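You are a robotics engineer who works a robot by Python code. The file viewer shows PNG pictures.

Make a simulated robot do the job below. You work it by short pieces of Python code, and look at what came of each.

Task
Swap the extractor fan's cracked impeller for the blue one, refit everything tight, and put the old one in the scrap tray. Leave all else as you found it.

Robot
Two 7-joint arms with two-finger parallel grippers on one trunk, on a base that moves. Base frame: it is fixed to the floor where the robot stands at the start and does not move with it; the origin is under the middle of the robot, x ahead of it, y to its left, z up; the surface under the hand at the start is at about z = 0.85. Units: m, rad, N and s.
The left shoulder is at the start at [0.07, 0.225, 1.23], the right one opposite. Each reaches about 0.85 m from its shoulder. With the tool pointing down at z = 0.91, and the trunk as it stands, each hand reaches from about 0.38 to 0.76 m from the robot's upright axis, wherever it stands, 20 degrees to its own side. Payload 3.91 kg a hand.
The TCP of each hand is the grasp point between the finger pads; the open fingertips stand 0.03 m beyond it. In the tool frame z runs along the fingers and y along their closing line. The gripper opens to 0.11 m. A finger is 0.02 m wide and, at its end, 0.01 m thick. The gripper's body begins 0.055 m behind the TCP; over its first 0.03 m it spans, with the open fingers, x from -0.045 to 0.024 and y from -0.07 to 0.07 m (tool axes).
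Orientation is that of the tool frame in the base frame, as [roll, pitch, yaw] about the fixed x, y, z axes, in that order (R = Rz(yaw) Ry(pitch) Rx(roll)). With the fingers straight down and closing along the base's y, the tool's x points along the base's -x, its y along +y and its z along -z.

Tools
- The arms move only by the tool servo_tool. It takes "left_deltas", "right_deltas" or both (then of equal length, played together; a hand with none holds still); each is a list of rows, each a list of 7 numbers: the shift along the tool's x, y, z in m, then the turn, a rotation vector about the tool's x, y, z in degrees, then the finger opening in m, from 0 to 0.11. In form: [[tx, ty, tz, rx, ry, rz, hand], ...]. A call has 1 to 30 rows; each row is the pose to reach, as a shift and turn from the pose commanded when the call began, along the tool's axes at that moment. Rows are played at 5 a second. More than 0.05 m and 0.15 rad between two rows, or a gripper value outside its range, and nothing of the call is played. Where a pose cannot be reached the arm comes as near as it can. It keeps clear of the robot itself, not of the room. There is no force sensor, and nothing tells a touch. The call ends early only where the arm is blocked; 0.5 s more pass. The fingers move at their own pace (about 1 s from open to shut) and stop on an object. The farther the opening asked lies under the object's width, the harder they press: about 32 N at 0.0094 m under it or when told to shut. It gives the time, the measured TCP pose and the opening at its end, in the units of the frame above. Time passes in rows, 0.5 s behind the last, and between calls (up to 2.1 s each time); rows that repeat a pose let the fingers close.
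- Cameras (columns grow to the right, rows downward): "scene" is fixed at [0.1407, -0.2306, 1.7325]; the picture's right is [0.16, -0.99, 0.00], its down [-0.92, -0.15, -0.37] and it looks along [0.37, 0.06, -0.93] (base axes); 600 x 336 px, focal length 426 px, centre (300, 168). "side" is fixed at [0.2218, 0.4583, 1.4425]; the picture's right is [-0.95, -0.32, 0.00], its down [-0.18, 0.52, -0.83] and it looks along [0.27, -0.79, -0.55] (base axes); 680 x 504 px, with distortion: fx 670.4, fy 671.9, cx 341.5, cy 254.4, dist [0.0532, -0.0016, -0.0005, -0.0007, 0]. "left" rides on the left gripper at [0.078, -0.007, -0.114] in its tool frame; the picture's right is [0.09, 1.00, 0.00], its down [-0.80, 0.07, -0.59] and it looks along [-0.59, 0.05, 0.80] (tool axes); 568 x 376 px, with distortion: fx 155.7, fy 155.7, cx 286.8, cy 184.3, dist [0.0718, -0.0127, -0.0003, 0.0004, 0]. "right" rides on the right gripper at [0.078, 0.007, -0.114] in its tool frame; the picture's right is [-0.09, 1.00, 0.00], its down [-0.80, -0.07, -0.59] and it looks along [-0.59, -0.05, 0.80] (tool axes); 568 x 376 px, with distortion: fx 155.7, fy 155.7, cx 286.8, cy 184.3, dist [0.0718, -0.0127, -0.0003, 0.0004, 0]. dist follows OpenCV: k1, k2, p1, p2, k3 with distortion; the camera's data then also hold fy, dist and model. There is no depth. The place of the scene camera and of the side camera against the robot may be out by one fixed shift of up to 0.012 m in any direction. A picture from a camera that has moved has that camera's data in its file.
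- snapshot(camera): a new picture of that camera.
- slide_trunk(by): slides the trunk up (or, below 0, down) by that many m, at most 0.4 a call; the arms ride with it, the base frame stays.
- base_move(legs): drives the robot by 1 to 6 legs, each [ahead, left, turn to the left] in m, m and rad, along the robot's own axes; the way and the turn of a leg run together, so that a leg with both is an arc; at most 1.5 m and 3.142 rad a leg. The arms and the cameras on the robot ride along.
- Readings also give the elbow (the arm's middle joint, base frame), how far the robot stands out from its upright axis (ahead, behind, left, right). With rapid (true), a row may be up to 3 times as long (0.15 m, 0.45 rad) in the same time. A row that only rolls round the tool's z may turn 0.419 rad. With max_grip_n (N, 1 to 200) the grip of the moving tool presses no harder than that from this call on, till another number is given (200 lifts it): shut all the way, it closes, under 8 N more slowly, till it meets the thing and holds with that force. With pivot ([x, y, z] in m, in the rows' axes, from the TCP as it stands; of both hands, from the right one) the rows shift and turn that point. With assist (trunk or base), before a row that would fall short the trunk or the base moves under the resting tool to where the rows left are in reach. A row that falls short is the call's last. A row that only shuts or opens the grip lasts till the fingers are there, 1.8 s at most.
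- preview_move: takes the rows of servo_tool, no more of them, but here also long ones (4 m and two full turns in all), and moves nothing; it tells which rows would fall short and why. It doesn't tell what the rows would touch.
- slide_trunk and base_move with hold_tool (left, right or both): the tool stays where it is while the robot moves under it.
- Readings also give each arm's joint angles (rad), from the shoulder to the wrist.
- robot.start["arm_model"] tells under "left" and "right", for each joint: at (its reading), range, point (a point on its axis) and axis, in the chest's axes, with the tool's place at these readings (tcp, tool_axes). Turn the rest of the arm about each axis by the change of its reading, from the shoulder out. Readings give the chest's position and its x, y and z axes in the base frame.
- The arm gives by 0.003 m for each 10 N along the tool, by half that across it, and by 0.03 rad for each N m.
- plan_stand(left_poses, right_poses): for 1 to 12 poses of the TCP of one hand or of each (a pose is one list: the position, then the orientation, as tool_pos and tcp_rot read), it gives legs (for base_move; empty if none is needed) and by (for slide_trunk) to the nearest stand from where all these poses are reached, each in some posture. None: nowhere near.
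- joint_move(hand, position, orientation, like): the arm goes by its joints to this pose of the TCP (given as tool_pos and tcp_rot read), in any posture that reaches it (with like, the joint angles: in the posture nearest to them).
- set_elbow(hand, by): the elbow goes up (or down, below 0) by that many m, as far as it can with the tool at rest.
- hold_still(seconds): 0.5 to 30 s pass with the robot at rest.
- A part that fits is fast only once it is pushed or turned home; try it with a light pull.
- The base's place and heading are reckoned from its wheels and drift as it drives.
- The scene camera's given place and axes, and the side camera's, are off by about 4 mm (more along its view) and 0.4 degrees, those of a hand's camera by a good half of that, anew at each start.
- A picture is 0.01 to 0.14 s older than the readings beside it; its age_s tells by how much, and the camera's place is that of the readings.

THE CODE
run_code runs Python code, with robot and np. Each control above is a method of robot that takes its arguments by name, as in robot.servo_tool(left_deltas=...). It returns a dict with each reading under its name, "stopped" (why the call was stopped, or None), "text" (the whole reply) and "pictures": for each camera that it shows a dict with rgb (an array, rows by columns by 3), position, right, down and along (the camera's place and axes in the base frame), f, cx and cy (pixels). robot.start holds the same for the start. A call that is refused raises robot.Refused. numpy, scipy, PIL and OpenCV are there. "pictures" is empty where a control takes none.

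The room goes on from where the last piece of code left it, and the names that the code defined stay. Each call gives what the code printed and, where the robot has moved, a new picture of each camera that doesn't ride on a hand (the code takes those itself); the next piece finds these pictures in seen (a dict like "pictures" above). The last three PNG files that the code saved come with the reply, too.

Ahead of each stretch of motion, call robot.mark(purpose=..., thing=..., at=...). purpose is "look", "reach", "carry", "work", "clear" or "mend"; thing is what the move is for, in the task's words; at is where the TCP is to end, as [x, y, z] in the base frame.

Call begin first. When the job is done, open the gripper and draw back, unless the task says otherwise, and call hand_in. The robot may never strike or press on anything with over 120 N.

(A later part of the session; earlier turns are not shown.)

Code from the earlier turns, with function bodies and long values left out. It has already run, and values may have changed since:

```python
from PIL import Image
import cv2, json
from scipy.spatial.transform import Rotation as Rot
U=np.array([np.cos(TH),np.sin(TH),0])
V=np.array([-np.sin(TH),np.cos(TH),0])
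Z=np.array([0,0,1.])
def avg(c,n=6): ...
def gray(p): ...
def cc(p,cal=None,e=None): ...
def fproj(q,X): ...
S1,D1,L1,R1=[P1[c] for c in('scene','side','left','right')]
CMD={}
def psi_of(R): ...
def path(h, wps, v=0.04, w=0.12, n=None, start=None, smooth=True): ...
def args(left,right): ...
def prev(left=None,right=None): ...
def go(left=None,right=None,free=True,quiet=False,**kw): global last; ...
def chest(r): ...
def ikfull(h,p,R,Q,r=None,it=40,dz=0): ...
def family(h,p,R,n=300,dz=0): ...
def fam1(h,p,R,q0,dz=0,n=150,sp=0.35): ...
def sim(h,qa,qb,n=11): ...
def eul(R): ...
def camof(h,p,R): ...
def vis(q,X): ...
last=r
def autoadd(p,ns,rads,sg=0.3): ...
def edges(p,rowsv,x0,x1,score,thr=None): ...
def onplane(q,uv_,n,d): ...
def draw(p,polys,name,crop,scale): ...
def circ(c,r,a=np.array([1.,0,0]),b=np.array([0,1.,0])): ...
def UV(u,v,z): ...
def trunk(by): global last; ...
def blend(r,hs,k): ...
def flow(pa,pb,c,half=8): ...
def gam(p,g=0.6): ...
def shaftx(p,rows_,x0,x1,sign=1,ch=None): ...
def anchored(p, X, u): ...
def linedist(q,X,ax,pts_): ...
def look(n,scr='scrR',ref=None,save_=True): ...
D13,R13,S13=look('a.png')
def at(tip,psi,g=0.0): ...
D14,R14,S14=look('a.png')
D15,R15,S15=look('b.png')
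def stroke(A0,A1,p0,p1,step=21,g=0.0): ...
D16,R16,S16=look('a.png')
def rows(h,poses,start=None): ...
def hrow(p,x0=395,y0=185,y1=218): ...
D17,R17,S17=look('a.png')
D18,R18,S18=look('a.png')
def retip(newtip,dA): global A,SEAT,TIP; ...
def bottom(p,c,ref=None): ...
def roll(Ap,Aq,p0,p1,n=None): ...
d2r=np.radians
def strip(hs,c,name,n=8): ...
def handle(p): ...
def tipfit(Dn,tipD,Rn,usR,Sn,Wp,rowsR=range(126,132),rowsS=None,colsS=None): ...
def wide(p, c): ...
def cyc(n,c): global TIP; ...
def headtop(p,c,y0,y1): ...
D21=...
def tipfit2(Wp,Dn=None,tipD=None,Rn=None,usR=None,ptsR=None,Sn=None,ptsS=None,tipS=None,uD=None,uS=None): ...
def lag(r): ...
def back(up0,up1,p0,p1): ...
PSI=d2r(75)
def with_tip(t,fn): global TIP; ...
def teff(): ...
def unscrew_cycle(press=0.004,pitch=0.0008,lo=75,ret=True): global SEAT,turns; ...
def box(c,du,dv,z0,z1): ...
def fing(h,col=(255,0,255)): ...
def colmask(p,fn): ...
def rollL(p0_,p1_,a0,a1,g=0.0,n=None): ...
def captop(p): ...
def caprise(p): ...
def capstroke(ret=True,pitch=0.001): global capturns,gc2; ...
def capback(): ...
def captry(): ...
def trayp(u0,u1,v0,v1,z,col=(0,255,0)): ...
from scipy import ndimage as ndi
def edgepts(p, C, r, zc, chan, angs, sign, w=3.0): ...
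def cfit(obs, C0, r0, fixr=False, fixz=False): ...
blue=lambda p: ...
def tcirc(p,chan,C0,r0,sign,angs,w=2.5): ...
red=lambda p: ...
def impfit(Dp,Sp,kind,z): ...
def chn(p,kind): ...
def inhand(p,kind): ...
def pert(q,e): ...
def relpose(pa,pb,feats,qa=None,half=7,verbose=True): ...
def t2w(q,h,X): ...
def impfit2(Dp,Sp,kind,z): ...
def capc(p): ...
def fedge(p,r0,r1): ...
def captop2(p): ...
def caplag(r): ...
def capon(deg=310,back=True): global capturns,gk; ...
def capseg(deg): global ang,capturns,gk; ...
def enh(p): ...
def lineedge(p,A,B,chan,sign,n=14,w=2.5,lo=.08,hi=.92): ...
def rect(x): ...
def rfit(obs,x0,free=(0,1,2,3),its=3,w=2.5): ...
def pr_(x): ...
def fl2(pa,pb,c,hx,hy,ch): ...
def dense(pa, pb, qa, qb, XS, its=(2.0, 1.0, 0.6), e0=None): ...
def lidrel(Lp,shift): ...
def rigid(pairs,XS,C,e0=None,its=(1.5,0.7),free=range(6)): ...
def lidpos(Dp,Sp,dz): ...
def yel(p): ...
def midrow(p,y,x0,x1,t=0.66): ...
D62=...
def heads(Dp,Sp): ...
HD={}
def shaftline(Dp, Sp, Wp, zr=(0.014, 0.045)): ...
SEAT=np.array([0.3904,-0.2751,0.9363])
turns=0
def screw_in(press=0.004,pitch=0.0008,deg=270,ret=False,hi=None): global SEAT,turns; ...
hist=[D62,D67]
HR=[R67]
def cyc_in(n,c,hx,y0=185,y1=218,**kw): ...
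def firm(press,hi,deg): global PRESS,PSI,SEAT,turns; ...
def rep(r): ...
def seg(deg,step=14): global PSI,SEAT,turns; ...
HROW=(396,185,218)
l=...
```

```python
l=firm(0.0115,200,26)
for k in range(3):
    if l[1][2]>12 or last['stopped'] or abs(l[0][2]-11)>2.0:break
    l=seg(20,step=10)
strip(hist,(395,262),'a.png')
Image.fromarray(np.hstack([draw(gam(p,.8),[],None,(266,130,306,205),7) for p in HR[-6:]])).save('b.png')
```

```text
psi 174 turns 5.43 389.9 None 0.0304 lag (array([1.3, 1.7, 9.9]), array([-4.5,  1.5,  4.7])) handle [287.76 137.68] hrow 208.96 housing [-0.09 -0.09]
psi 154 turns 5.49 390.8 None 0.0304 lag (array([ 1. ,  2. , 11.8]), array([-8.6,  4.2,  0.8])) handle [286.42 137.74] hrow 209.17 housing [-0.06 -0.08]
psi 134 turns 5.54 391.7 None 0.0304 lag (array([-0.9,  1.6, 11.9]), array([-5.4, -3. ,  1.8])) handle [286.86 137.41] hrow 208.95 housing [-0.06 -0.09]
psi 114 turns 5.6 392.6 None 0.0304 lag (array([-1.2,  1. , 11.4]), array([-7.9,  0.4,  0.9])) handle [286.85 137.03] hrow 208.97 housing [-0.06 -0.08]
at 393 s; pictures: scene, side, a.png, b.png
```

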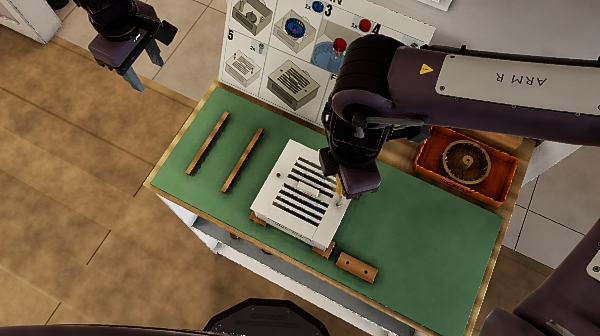

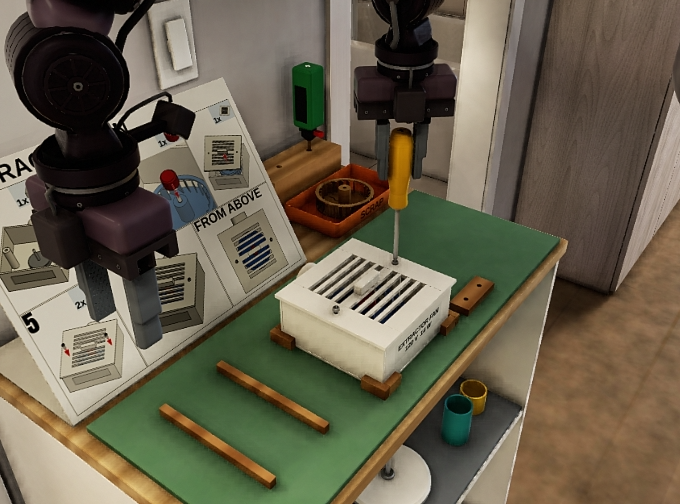

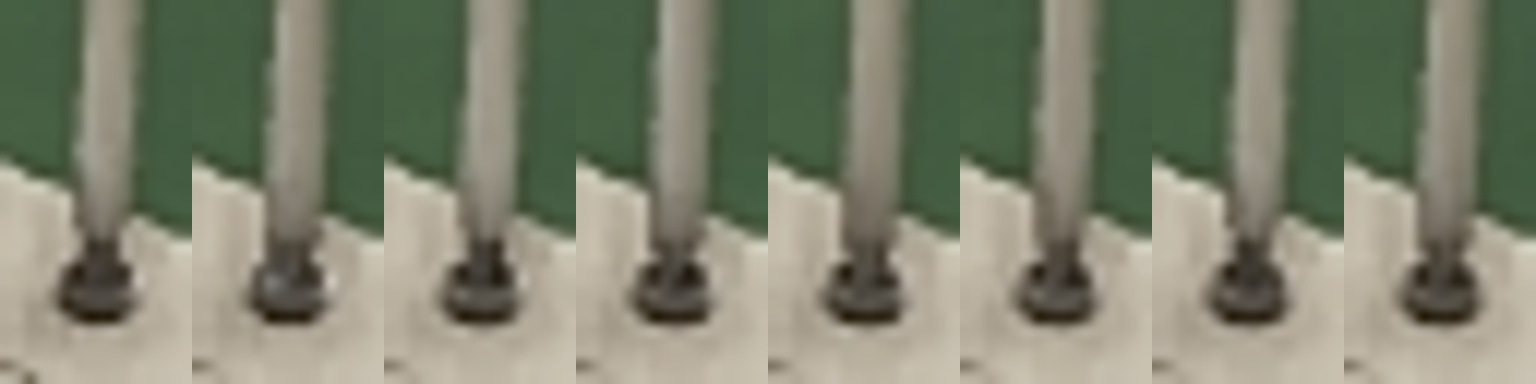

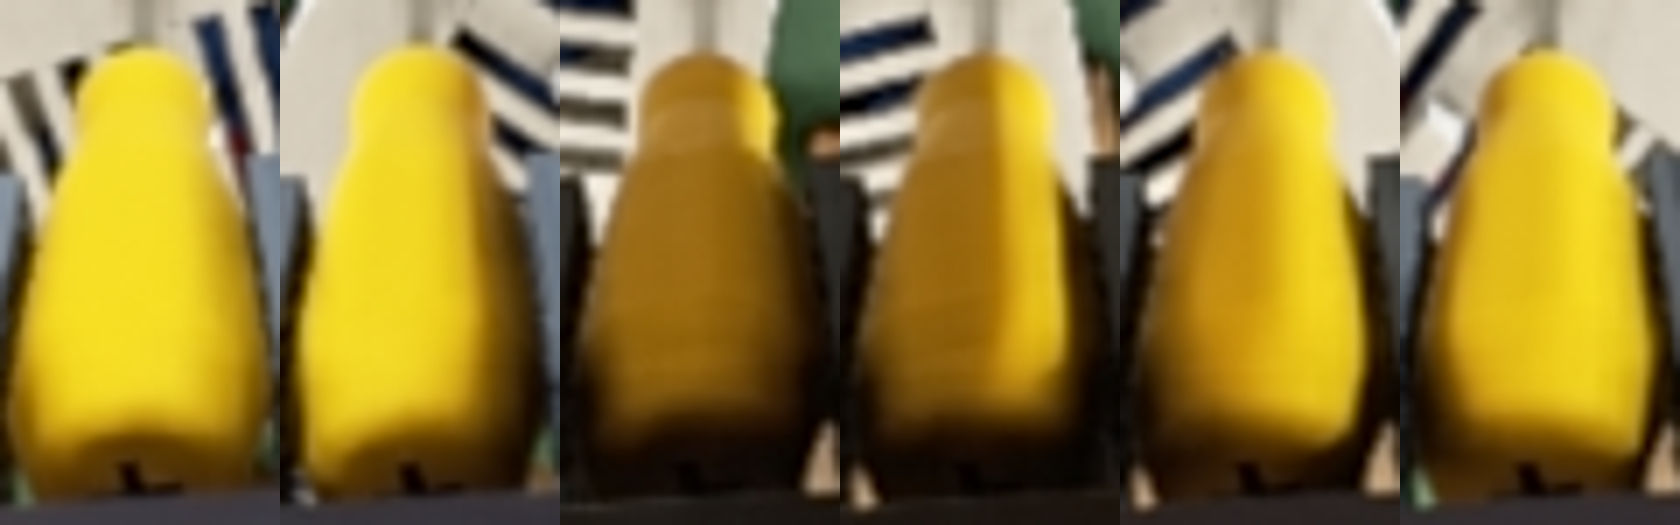

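```python
Dn=avg('side',16)
def prof(p,x0,x1,y0,y1):
    g=gray(p)[y0:y1,x0:x1].mean(1);return (g/g[-2:].mean()*100).round(0)
np.set_printoptions(linewidth=200)
for n,p in(('D1',D1),('D14',D14),('D15',D15),('D17',D17),('D18',D18),('D62',D62),('now',Dn)):
    lid=[flow(D1,p,c_,5) for c_ in((400,274),(413,280),(421,285))]
    print(n,prof(p,394,397,256,269),prof(p,391,393,256,269),np.mean([f[0] for f in lid if f],0).round(2))
Image.fromarray(np.hstack([draw(gam(p,.8),[],None,(386,250,404,270),20) for p in(Dn,D14,D15,D17,D1)])).save('b.png')
print([round(prof(p,394,397,256,269)[6:10].tolist()[0]) for p in hist]);
for p in hist[1:]:print(prof(p,394,397,258,268),prof(p,391,393,258,268))
```

```text
D1 [103. 102. 105.  38.  22.  28.  66.  36.  29. 104. 100.  99. 101.] [103. 103. 104. 104. 102.  88.  80.  85.  99.  94.  96.  99. 101.] [0. 0.]
D14 [ 55.  47.  48.  40.  41.  36.  59.  36.  28. 104.  99.  99. 101.] [100.  99.  99. 100.  96.  82.  74.  78.  95.  91.  94.  98. 102.] [ 0.11 -0.11]
D15 [ 52.  45.  38.  35.  42.  39.  55.  33.  26. 102.  99.  99. 101.] [ 99.  99.  99. 100.  92.  81.  73.  79.  94.  92.  95.  98. 102.] [ 0.12 -0.12]
D17 [ 50.  45.  38.  36.  34.  36.  56.  34.  21. 103.  99. 100. 100.] [100.  99.  99.  99.  92.  79.  71.  77.  94.  91.  94.  98. 102.] [ 0.08 -0.08]
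D18 [ 56.  53.  37.  29.  24.  34.  58.  34.  39. 102.  99.  99. 101.] [ 99.  99.  99. 101.  84.  78.  65.  75.  94.  90.  94.  98. 102.] [ 0.05 -0.09]
D62 [121.  39.  22.  36.  61.  38.  32.  13.  15.  82.  86.  96. 104.] [101.  97.  86.  76.  65.  74.  84.  84.  79.  80.  94.  99. 101.] [-0.39  0.28]
now [ 55.  47.  33.  35.  28.  22.  34.  35.  13.  79.  97.  99. 101.] [ 94.  92.  91.  95.  74.  60.  49.  44.  72.  92.  91.  97. 103.] [-0.5   0.25]
[32, 46, 36, 43, 44, 41, 49, 44, 42, 38, 35, 38, 39, 35, 34, 36, 36, 34]
[ 32.  24.  68.  56.  48.  24.  21.  93.  97. 103.] [ 83.  66.  67.  68.  78.  87.  86.  84.  95. 105.]
[ 34.  36.  33.  49.  38.  20.  16.  92.  96. 104.] [ 90.  66.  68.  64.  71.  83.  85.  84.  95. 105.]
[ 35.  31.  28.  61.  45.  30.  18.  92.  97. 103.] [101.  71.  72.  63.  64.  81.  87.  85.  95. 105.]
[ 40.  37.  30.  45.  47.  32.  19.  97.  97. 103.] [106.  79.  69.  64.  60.  76.  87.  86.  95. 105.]
[ 38.  38.  33.  39.  42.  27.  24.  97.  98. 102.] [109.  96.  73.  69.  58.  68.  92.  87.  96. 104.]
[ 26.  29.  24.  24.  51.  37.  27.  99.  98. 102.] [104. 101.  69.  69.  57.  56.  89.  89.  96. 104.]
[ 37.  38.  29.  30.  46.  38.  17. 100.  98. 102.] [108.  99.  68.  62.  53.  48.  90.  91.  96. 104.]
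[ 30.  34.  27.  23.  43.  35.  14.  94.  98. 102.] [105. 105.  66.  61.  51.  46.  90.  91.  95. 105.]
[ 36.  35.  31.  25.  39.  33.  13.  91.  98. 102.] [105. 108.  67.  59.  51.  47.  89.  91.  96. 104.]
[ 28.  30.  27.  24.  35.  31.  11.  93.  98. 102.] [105. 107.  78.  63.  49.  44.  83.  93.  96. 104.]
[ 33.  32.  30.  33.  39.  33.  13.  87.  99. 101.] [103. 104.  77.  65.  51.  44.  83.  93.  96. 104.]
[ 27.  27.  23.  20.  40.  35.  14.  80.  99. 101.] [102. 104.  80.  69.  59.  49.  75.  98.  96. 104.]
[ 36.  39.  24.  22.  35.  38.  14.  84.  99. 101.] [104. 105.  77.  66.  53.  46.  76.  98.  97. 103.]
[ 35.  34.  33.  27.  35.  36.  14.  83.  99. 101.] [101. 103.  77.  68.  53.  45.  75.  98.  96. 104.]
[ 34.  33.  27.  25.  37.  38.  16.  82.  99. 101.] [ 97.  98.  78.  65.  54.  46.  77.  98.  96. 104.]
[ 30.  32.  25.  24.  36.  36.  14.  81.  99. 101.] [102. 102.  81.  68.  56.  48.  76.  99.  96. 104.]
[ 34.  36.  28.  23.  34.  36.  14.  81.  99. 101.] [ 97. 101.  79.  64.  52.  47.  76.  98.  96. 104.]
at 393 s; pictures: b.png
```

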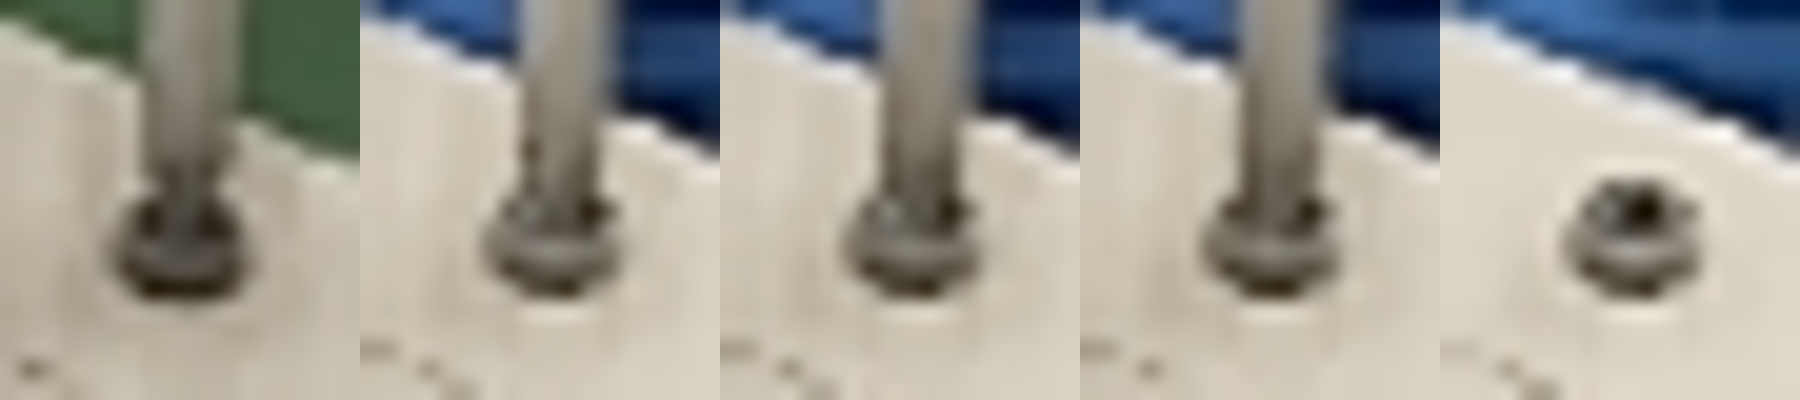

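```python
def crossang(pa,pb):
    a=pa['f32'][192:202,278:294,0].astype(np.float32);b=pb['f32'][192:202,278:294,0].astype(np.float32)
    return None
def tiny(deg):
    global PSI,turns
    r=go(right=[at(SEAT-PRESS*Z,d2r(PSI-deg))],free=False,quiet=True);PSI-=deg;turns+=deg/360;l=rep(r);print('   q',np.round(r['right_joint angles'],4));return l
LAGS=[]
for k in range(6):
    l=tiny(4);LAGS.append(l[1][2])
    if l[1][2]>9:break
strip(hist,(395,262),'a.png')
Image.fromarray(np.hstack([draw(gam(p,.6),[],None,(274,186,298,204),10) for p in HR[-7:]])).save('b.png')
```

```text
psi 110 turns 5.61 393.2 None 0.0304 lag (array([-1.6,  1.1, 11.4]), array([-8.1, -1.3,  4.7])) handle [286.81 137.06] hrow 208.92 housing [-0.09 -0.05]
   q [ 1.817  0.761 -2.042  2.119 -1.23  -0.005  1.072]
psi 106 turns 5.62 393.8 None 0.0304 lag (array([-1.7,  0.8, 11.4]), array([-5.9, -1.1,  4.5])) handle [286.88 137.16] hrow 208.83 housing [-0.08 -0.08]
   q [ 1.82   0.761 -2.051  2.117 -1.223 -0.005  1.141]
psi 102 turns 5.63 394.3 None 0.0304 lag (array([-0.4,  0.2, 10.1]), array([-5.1, -4.8,  9.4])) handle [287.14 137.06] hrow 208.8 housing [-0.07 -0.06]
   q [ 1.815  0.766 -2.044  2.121 -1.227 -0.01   1.206]
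at 394 s; pictures: scene, side, a.png, b.png
```

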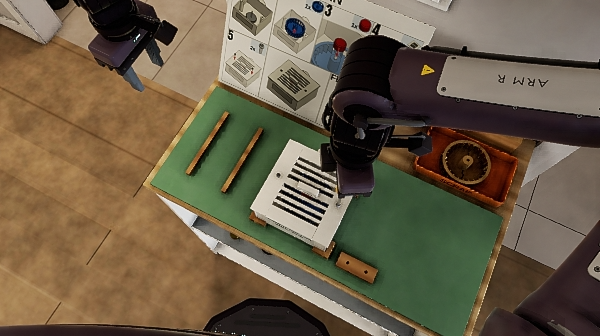

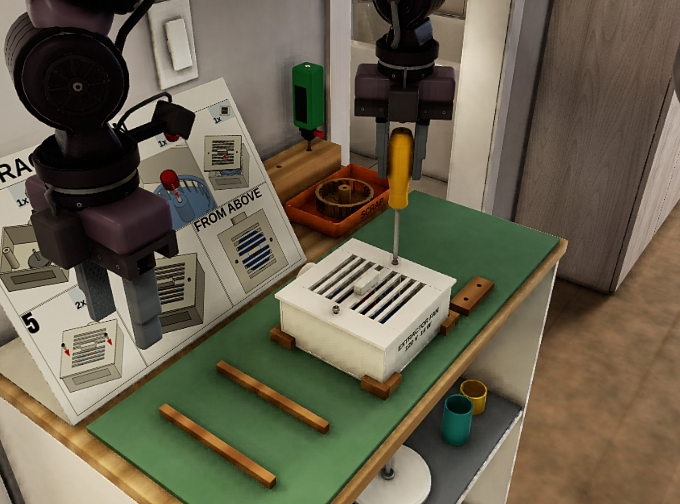

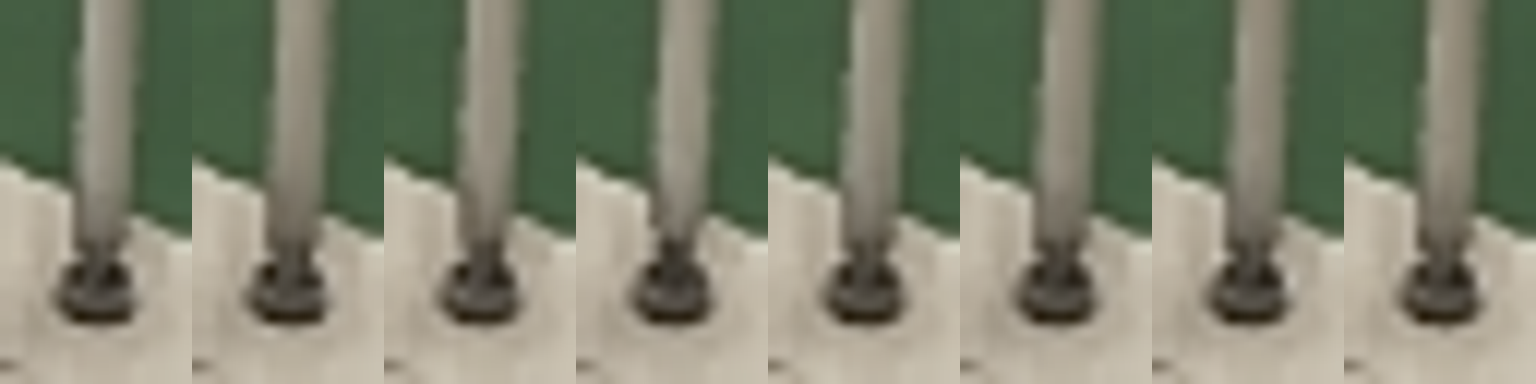

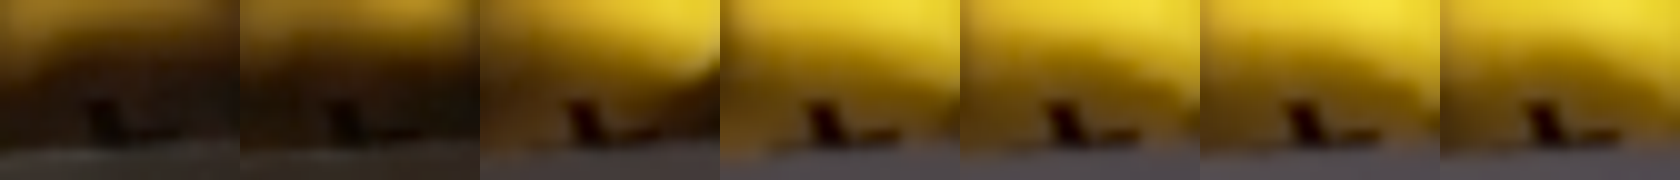

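```python
PRESS=0.013
r=go(right=[at(SEAT-PRESS*Z,d2r(PSI))],free=False,quiet=True);l=rep(r)
for k in range(3):
    if abs(l[0][2]-12.5)>2.0:break
    l=tiny(4);LAGS.append(l[1][2])
    if l[1][2]>16 or l[1][2]<3:break
strip(hist,(395,262),'a.png')
Image.fromarray(np.hstack([draw(gam(p,.6),[],None,(274,186,298,204),10) for p in HR[-7:]])).save('b.png')
```

```text
psi 102 turns 5.63 395.0 None 0.0304 lag (array([-1. ,  0.6, 12.7]), array([-8.1, -5.4,  2.4])) handle [287.11 137.02] hrow 208.88 housing [-0.09 -0.06]
psi 98 turns 5.64 395.6 None 0.0304 lag (array([-0.5,  1.1, 12. ]), array([-13. ,  -1.2,  -0.8])) handle [287.32 136.92] hrow 208.83 housing [-0.07 -0.08]
   q [ 1.806  0.759 -2.033  2.114 -1.239 -0.01   1.286]
at 396 s; pictures: scene, side, a.png, b.png
```

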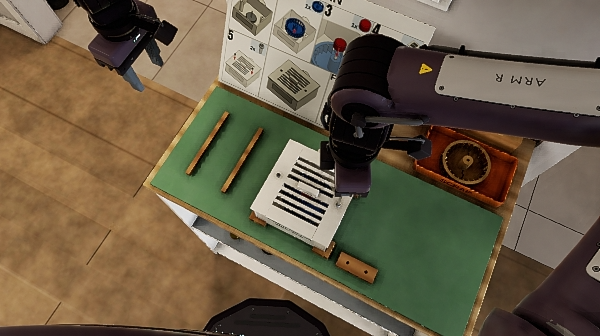

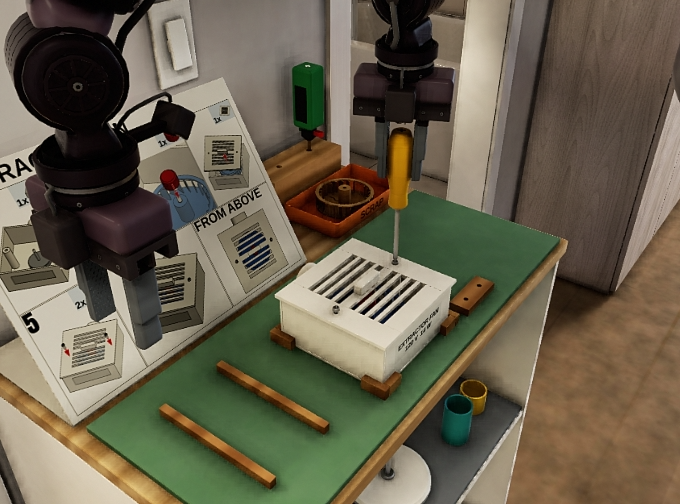

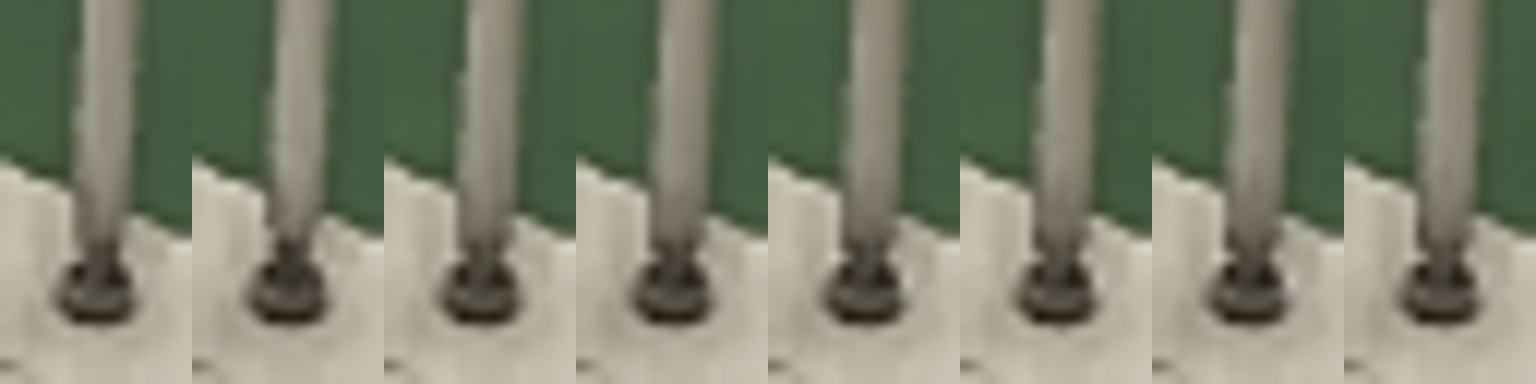

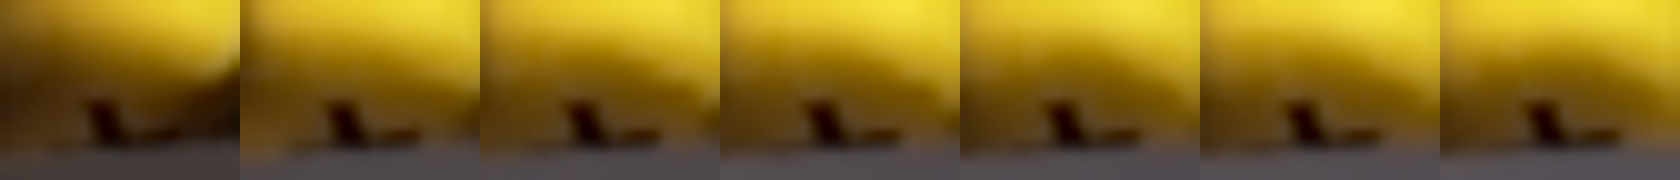

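```python
print(len(HR),len(hist))
PS=[60]*6+[260,220,180,140,100,60,20,174,154,134,114,110,106,102,102,98];print(len(PS))
gu,gv=np.meshgrid(np.arange(0.33,0.64,0.002),np.arange(-0.46,0.27,0.002));gu=gu.ravel();gv=gv.ravel()
onlid=(np.abs(gu-0.4545)<0.09)&(np.abs(gv+0.076)<0.09)
hnd=(np.abs(gu-0.4545)<0.012)&(np.abs(gv+0.076)<0.03)
P1=np.c_[gu,gv,0*gu+0.9315][onlid&~hnd]
P2=np.c_[gu,gv,0*gu+0.854][~((np.abs(gu-0.4545)<0.125)&(np.abs(gv+0.076)<0.125))&(gv<-0.1)]
PW=np.vstack([P1,P2]);PW=PW[:,:1]*U+PW[:,1:2]*V+PW[:,2:]*Z
def vis(u):
    x,y=u[:,0],u[:,1];return (x>8)&(x<560)&(y>8)&(y<188)&~((np.abs(x-286)<55)&(y>128))
def yawdiff(i,j):
    pa,pb=HR[i],HR[j];qa=cc(pa);qb=cc(pb)
    ok=vis(fproj(qa,PW))&vis(fproj(qb,PW))&(((PW-qa['position'])@qa['along'])>0.05);X=PW[ok]
    g=ndi.gaussian_gradient_magnitude(gray(pa).astype(float),1.5);u=fproj(qa,X);X=X[ndi.map_coordinates(g,[u[:,1],u[:,0]],order=1)>2.0]
    q,m=dense(pa,pb,qa,qb,X,its=(1.5,0.8));_,Ra=t2w(qa,'right',[0,0,0]);_,Rb=t2w(q,'right',[0,0,0])
    return round((Rot.from_matrix(Rb@Ra.T).as_rotvec()[2]-d2r(PS[j]-PS[i]))*1000,1),m,len(X)
for i,j in((0,1),(0,2),(0,3),(0,4),(0,5),(0,11),(11,12),(10,11),(9,10),(8,9),(7,8),(8,13),(9,14),(9,15),(10,16),(10,17),(10,18),(10,19),(10,20),(10,21)):
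    print(PS[i],PS[j],j,yawdiff(i,j))
```

```text
22 23
22
60 60 1 (np.float64(-4.1), 0.02, 3789)
60 60 2 (np.float64(-3.3), 0.022, 3735)
60 60 3 (np.float64(-0.7), 0.018, 3777)
60 60 4 (np.float64(-3.9), 0.023, 3779)
60 60 5 (np.float64(-1.2), 0.023, 3757)
60 60 11 (np.float64(-4.2), 0.021, 3732)
60 20 12 (np.float64(1.5), 0.084, 2674)
100 60 11 (np.float64(6.7), 0.066, 2493)
140 100 10 (np.float64(-7.6), 0.099, 2391)
180 140 9 (np.float64(5.8), 0.064, 2969)
220 180 8 (np.float64(-5.1), 0.079, 4622)
180 174 13 (np.float64(5.8), 0.034, 4742)
140 154 14 (np.float64(-1.9), 0.04, 3526)
140 134 15 (np.float64(0.1), 0.036, 3871)
100 114 16 (np.float64(6.8), 0.041, 3419)
100 110 17 (np.float64(7.8), 0.035, 3496)
100 106 18 (np.float64(7.1), 0.029, 3564)
100 102 19 (np.float64(11.4), 0.027, 3633)
100 102 20 (np.float64(5.7), 0.03, 3650)
100 98 21 (np.float64(3.7), 0.037, 3625)
at 396 s; pictures: none, as the robot has not moved
```

```python
def headimg(p,c=(395,262),hw=6,hh=6,s=22,bgbox=None):
    g=gray(p).astype(np.float32);x,y=c;bg=g[y+5:y+8,x-3:x+4].mean();a=g[y-hh:y+hh-1,x-hw:x+hw+1]/bg
    return cv2.resize(np.clip(a*420,0,255).astype(np.uint8),None,fx=s,fy=s,interpolation=cv2.INTER_CUBIC)
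ims=[]
for i,p in enumerate(hist[1:]):
    if i>=5:
        im=headimg(p);cv2.putText(im,str(PS[i]),(5,22),0,.7,0,2);ims.append(im)
ims+= [0*ims[0]]*(18-len(ims))
Image.fromarray(np.vstack([np.hstack(ims[k*6:k*6+6]) for k in range(3)])).save('a.png')
Image.fromarray(np.hstack([headimg(p) for p in(D1,D13,D14,D15,D16,D17)])).save('b.png')
```

```text
at 396 s; pictures: a.png, b.png
```

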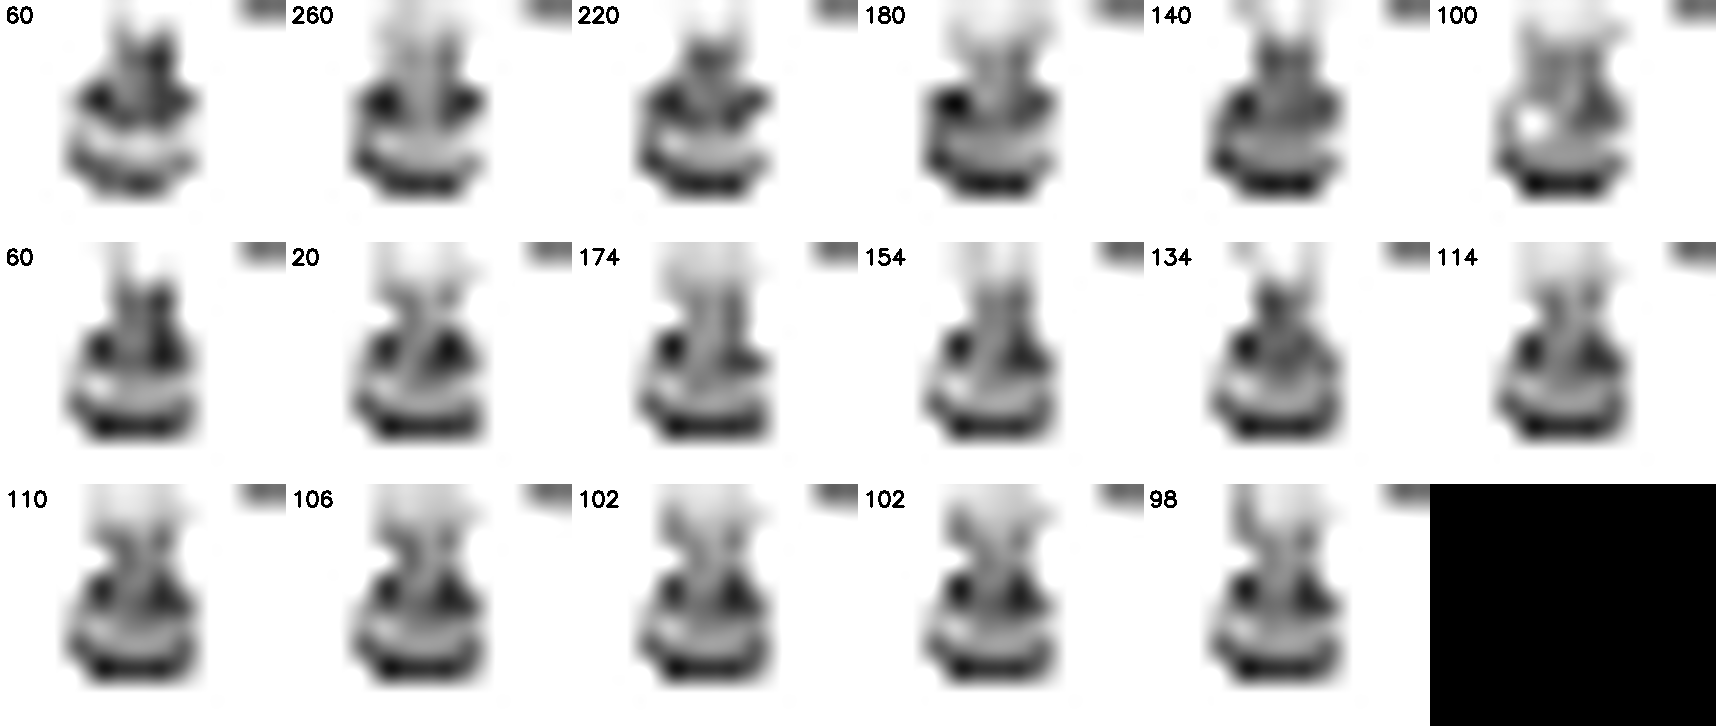

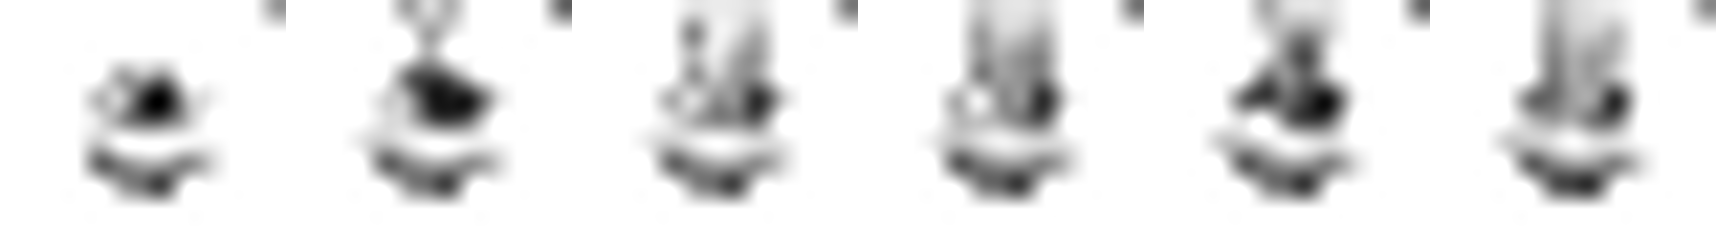

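```python
histR=hist;HRR=HR;SEATR=SEAT.copy()
SL=np.array([0.4309,-0.1486,0.9363])
robot.mark(purpose='carry',thing='screwdriver',at=at(SL+0.008*Z,d2r(345))[0].tolist())
ps=[at(SEAT-0.005*Z,d2r(PSI)),at(SEAT+0.002*Z,d2r(PSI))]
st=at(SEAT+0.002*Z,d2r(PSI))
ps+=path('right',[at(SEAT+0.022*Z,d2r(PSI+18)),at(0.5*(SEAT+SL)*[1,1,0]+0.960*Z,d2r(PSI+52)),at(SL+0.020*Z,d2r(PSI+86)),at(SL+0.012*Z,d2r(PSI+100))],v=0.025,w=0.142,start=st[:2])
ps+=back(SL+0.012*Z,SL+0.0085*Z,d2r(PSI+100),d2r(345));print(len(ps))
pv=prev(right=ps)
if 'every row is in reach' in pv['text']:
    r=go(right=ps,free=False)
    D70,R70,S70=look('b.png',HD['L']+0.003*Z);print(handle(R70))
    try:print(shaftline(D70,S70,HD['L'],(0.016,0.036)))
    except Exception as e:print(e)
    Image.fromarray(np.hstack([draw(gam(p,.8),[],None,(386,252,404,270),24) for p in(D70,D1,D62)])).save('a.png')
    for p in(D70,D1):print(prof(p,394,397,256,269),prof(p,391,393,256,269))
```

```text
23
every row is in reach
right err mm [-1.4  1.6  0.5] rot mrad [-2.3 -2.5 -0.8]
right [ 0.4302 -0.1472  1.1098] psi -15.0 z [ 0.0025 -0.0023 -1.    ] open 0.0304 q [ 2.11  0.14 -2.35  1.86 -0.78  0.34 -2.7 ]
t 400.6 chest [-0.0045, -0.1483, 1.4136]
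side crop0 [321 289] scale 16.0
right crop0 [277 113] scale 24.0
scene crop0 [269 165] scale 24.0
[286.7821 137.4754]
(array([ 0.4318, -0.1468]), array([ 0.2, -0.5, -0.8, -1.5, -0.9,  0.1,  0.8,  0.8, -0.2, -0.6,  0.1,  0.5,  0.3,  0. , -0.1, -0.1,  0.1,  0.1]))
[103.  98. 100.  74.  22.  21.  43.  34.  12.  81.  99.  98. 102.] [101. 101. 103. 105.  84.  69.  53.  46.  78.  96.  91.  98. 102.]
[103. 102. 105.  38.  22.  28.  66.  36.  29. 104. 100.  99. 101.] [103. 103. 104. 104. 102.  88.  80.  85.  99.  94.  96.  99. 101.]
at 401 s; pictures: scene, side, b.png, a.png
```

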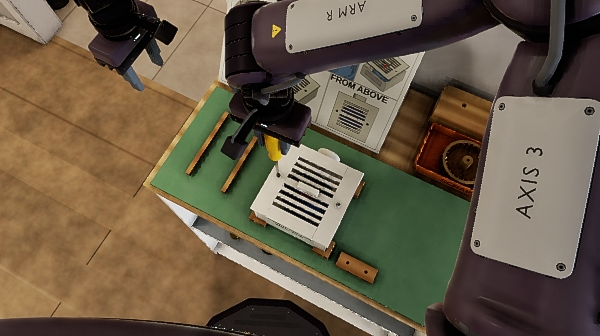

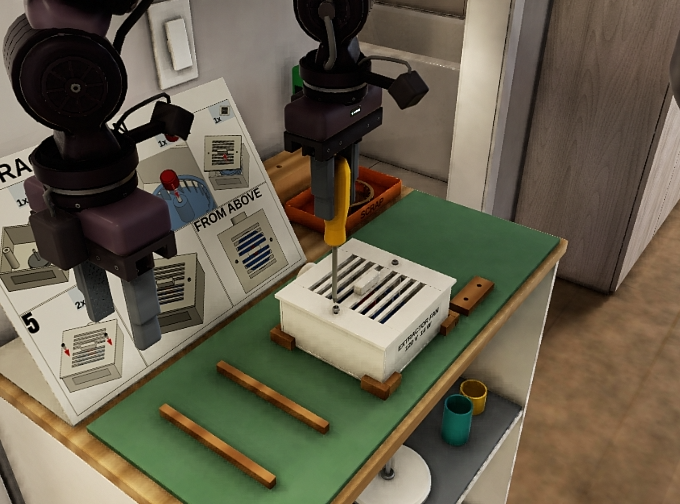

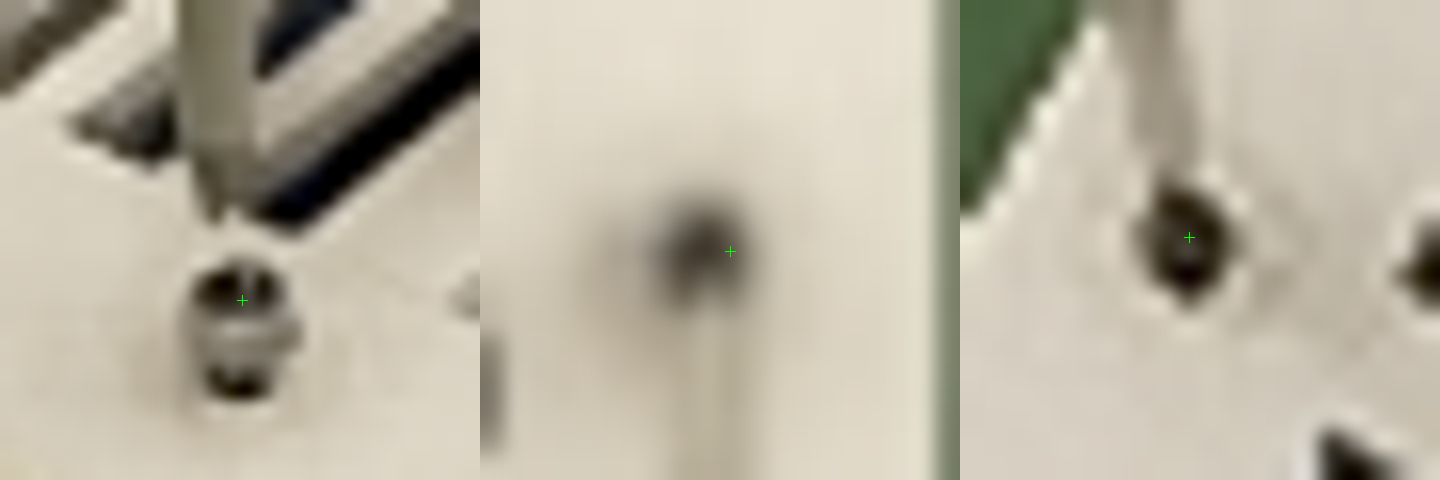

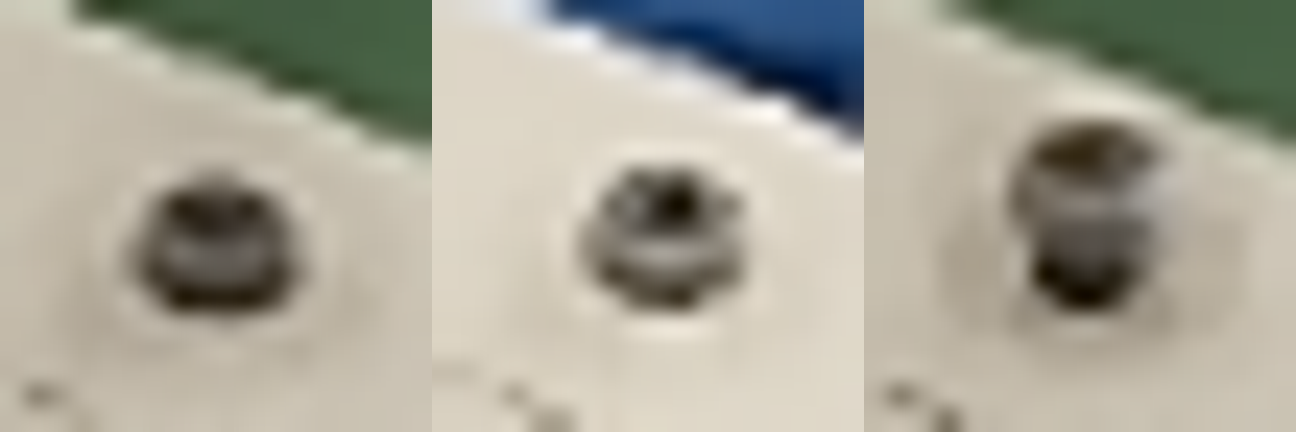

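```python
TIP=np.array([0.0002,0.0,0.1645])
SEAT=SL+[-0.0007,-0.0009,0];turns=0;HI=345;HROW=(332,225,262)
robot.mark(purpose='work',thing='left grille screw',at=at(SEAT,d2r(75))[0].tolist())
r=screw_in();l=lag(r);print(l,r['right_opening'],r['time_s'])
D71,R71,S71=look('b.png',HD['L']+0.002*Z);print(handle(R71),hrow(D71,*HROW))
hist=[D70,D71];HR=[R71]
if abs(l[0][2]-4)<1.6: cyc_in(2,(336,311),*HROW)
```

```text
(array([-0.6, -0.1,  3.5]), array([-5.9,  1. , -0.4])) 0.0304 404.3
side crop0 [321 289] scale 16.0
right crop0 [276 117] scale 24.0
scene crop0 [269 165] scale 24.0
[286.4694 137.0752] 252.71201646327972
1.5 410.8 None 0.0304 lag (array([-0.9,  0.2,  3.5]), array([-6.5, -5.1,  0.6])) handle [286.43 137.03] hrow 253.32 q7 1.79
2.25 417.2 None 0.0304 lag (array([-1. , -1. ,  3.7]), array([ 0.3, -2.8,  2.6])) handle [286.36 137.11] hrow 253.44 q7 1.79
at 417 s; pictures: scene, side, b.png, a.png
```

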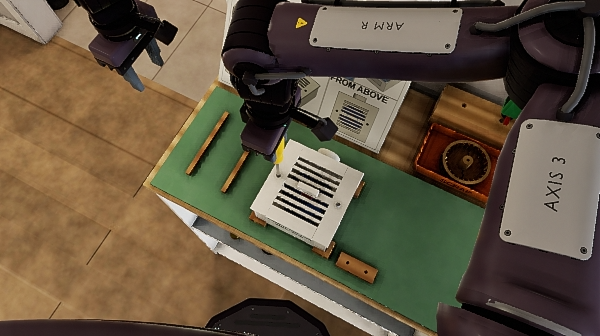

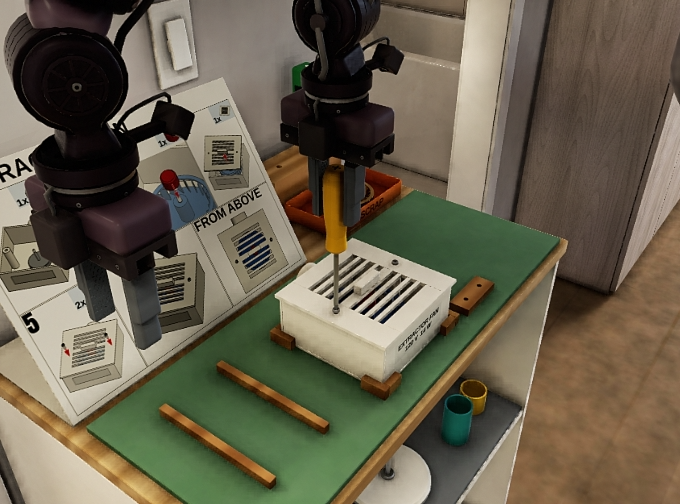

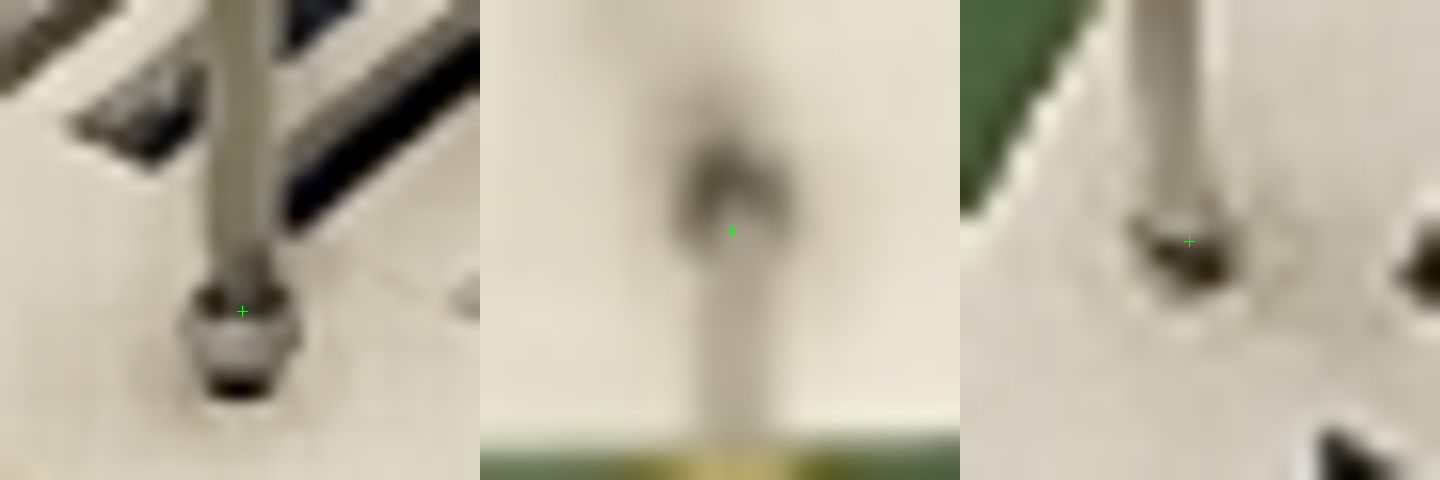

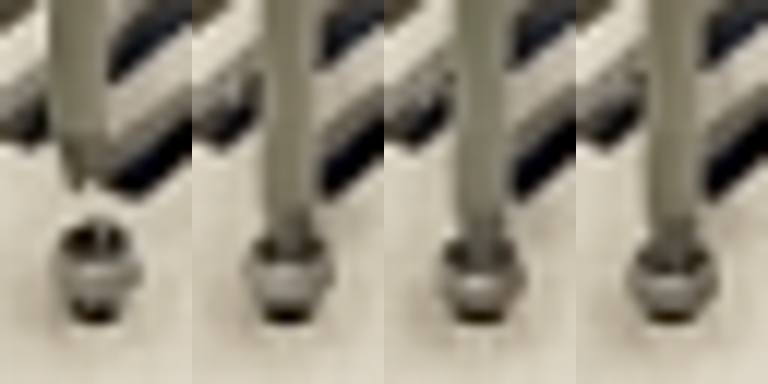

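```python
cyc_in(3,(336,311),*HROW)
for p in hist+[D1,D21]:print(prof(p,335,338,305,319),prof(p,332,334,305,319))
print([flow(D1,hist[-1],c_,5) for c_ in((322,288),(352,308),(372,320))])
```

```text
3.0 423.7 None 0.0304 lag (array([-0.8, -0.5,  3.8]), array([-1.4, -1.3,  1.6])) handle [286.32 137.09] hrow 253.83 q7 1.79
3.75 430.1 None 0.0304 lag (array([-1.3,  1.4,  3.7]), array([-8.1,  0.5,  1.6])) handle [286.3  137.06] hrow 254.33 q7 1.8
4.5 436.5 None 0.0304 lag (array([-1.7,  1. ,  3.8]), array([-5.1, -3.4, -2.4])) handle [286.28 137.09] hrow 254.73 q7 1.8
[ 56.  17.  14.  32.  70.  52.  50.  27.  13.  87.  93.  94.  98. 102.] [101.  72.  52.  57.  61.  58.  61.  60.  68.  80.  86.  94.  97. 103.]
[ 33.  32.  24.  22.  65.  62.  57.  26.   9.  86.  92.  95.  98. 102.] [ 95.  89.  60.  55.  63.  65.  64.  65.  69.  80.  85.  93.  97. 103.]
[ 35.  35.  29.  25.  31.  71.  51.  35.  10.  83.  89.  94.  97. 103.] [ 94.  98.  62.  46.  61.  61.  54.  64.  69.  81.  81.  91.  97. 103.]
[ 33.  32.  31.  23.  19.  65.  50.  40.  15.  87.  91.  94.  98. 102.] [ 93. 100.  81.  54.  53.  56.  52.  65.  73.  80.  81.  90.  97. 103.]
[ 38.  33.  34.  26.  19.  45.  56.  35.  14.  82.  89.  93.  97. 103.] [ 90.  97.  87.  55.  44.  50.  41.  54.  72.  79.  80.  89.  97. 103.]
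[ 45.  34.  35.  29.  21.  24.  68.  41.  25.  86.  89.  94.  97. 103.] [ 91.  93.  94.  61.  49.  54.  48.  49.  71.  82.  81.  88.  96. 104.]
[ 47.  34.  33.  30.  23.  17.  57.  46.  19.  81.  88.  93.  96. 104.] [ 90.  91.  94.  81.  57.  59.  56.  47.  67.  87.  86.  91.  96. 104.]
[ 94.  97.  74.  30.  29.  22.  63.  38.  14.  98.  97.  96.  98. 102.] [ 98.  99.  99.  93.  83.  78.  71.  73.  88.  90.  91.  95.  99. 101.]
[ 91.  94.  77.  30.  25.  19.  55.  50.  18.  88.  94.  96.  97. 103.] [ 96.  98.  99.  94.  70.  70.  68.  66.  83.  88.  89.  93.  98. 102.]
[(array([-0.76,  0.39], dtype=float32), 0.979), (array([-0.79,  0.42], dtype=float32), 0.985), (array([-1.07,  0.58], dtype=float32), 0.973)]
at 436 s; pictures: scene, side, a.png
```

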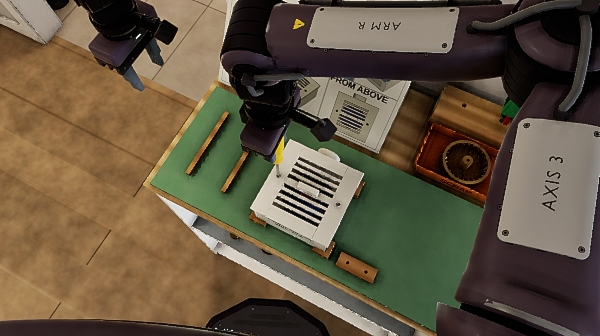

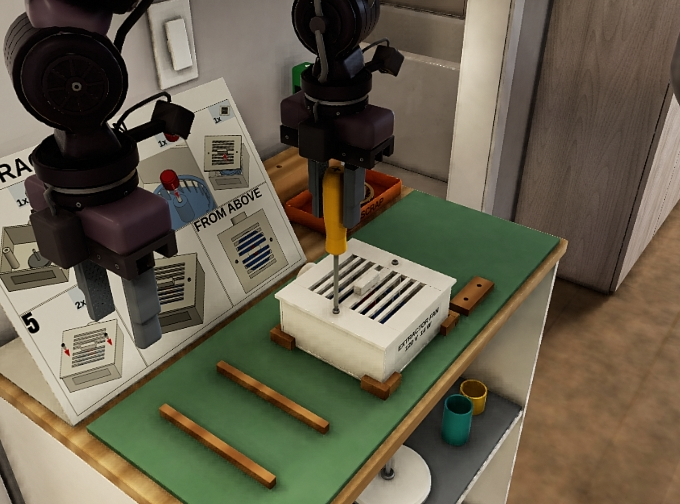

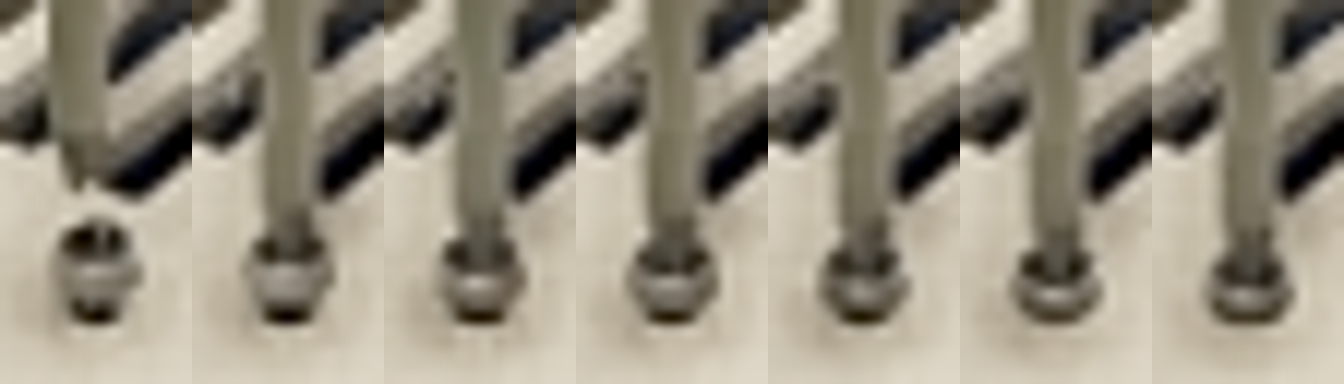

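```python
robot.mark(purpose='work',thing='left grille screw',at=at(SEAT,d2r(75))[0].tolist())
n0=len(hist)
l=firm(0.0125,345,135);PSL=[PSI]
for k in range(3):
    if last['stopped'] or abs(l[0][2]-12)>2.2 or l[1][2]>13:break
    l=seg(45,step=15);PSL.append(PSI)
for p in hist[n0-1:]:print(prof(p,335,338,305,319),prof(p,332,334,305,319))
def sheet(name,k0,labels,c=(336,312)):
    ims=[]
    for p,lb in zip(hist[k0:],labels):
        g=gray(p).astype(np.float32);x,y=c;bg=g[y+5:y+8,x-3:x+4].mean();a=g[y-7:y+5,x-7:x+7]/bg
        im=cv2.resize(np.clip(a*330,0,255).astype(np.uint8),None,fx=20,fy=20,interpolation=cv2.INTER_CUBIC);cv2.putText(im,str(lb),(5,22),0,.7,0,2);ims.append(im)
    ims+=[0*ims[0]]*(-len(ims)%5);Image.fromarray(np.vstack([np.hstack(ims[k:k+5]) for k in range(0,len(ims),5)])).save(name)
sheet('a.png',n0-1,[75]+PSL)
Image.fromarray(np.hstack([draw(gam(p,.6),[],None,(274,186,298,204),10) for p in HR[-5:]])).save('b.png')
```

```text
psi 210 turns 4.88 442.7 None 0.0304 lag (array([-0.3,  1.1, 11.7]), array([-1.4, -0.8, -1.6])) handle [286.39 137.78] hrow 255.24 housing [-0.11 -0.09]
psi 165 turns 5.0 443.8 None 0.0304 lag (array([-1.8,  1.4, 12.3]), array([-2.4, -6.6, -2.2])) handle [285.88 137.94] hrow 255.26 housing [-0.12 -0.08]
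psi 120 turns 5.12 444.9 None 0.0304 lag (array([ 0.5,  0.3, 12.6]), array([-4.4,  1.6,  0.2])) handle [286.02 137.51] hrow 255.12 housing [-0.11 -0.08]
psi 75 turns 5.25 446.0 None 0.0304 lag (array([-0.4,  0.5, 10.7]), array([-7.2,  0.3,  1.6])) handle [286.27 137.08] hrow 255.37 housing [-0.12 -0.09]
[ 47.  34.  33.  30.  23.  17.  57.  46.  19.  81.  88.  93.  96. 104.] [ 90.  91.  94.  81.  57.  59.  56.  47.  67.  87.  86.  91.  96. 104.]
[ 47.  35.  35.  31.  26.  18.  46.  54.  22.  66.  95.  97.  98. 102.] [ 87.  84.  87.  83.  59.  57.  57.  45.  57.  87.  86.  91.  96. 104.]
[ 49.  40.  36.  35.  28.  20.  45.  54.  22.  58. 102.  99.  99. 101.] [ 88.  84.  93.  83.  57.  49.  58.  46.  56.  88.  86.  92.  97. 103.]
[ 46.  32.  31.  27.  24.  17.  37.  56.  24.  49. 102.  99. 100. 100.] [ 87.  83.  87.  82.  58.  54.  55.  45.  58.  90.  88.  92.  97. 103.]
[ 46.  38.  30.  29.  25.  18.  39.  58.  25.  50. 102.  99. 100. 100.] [ 90.  88.  95.  88.  56.  50.  58.  44.  51.  92.  88.  92.  97. 103.]
at 446 s; pictures: scene, side, a.png, b.png
```

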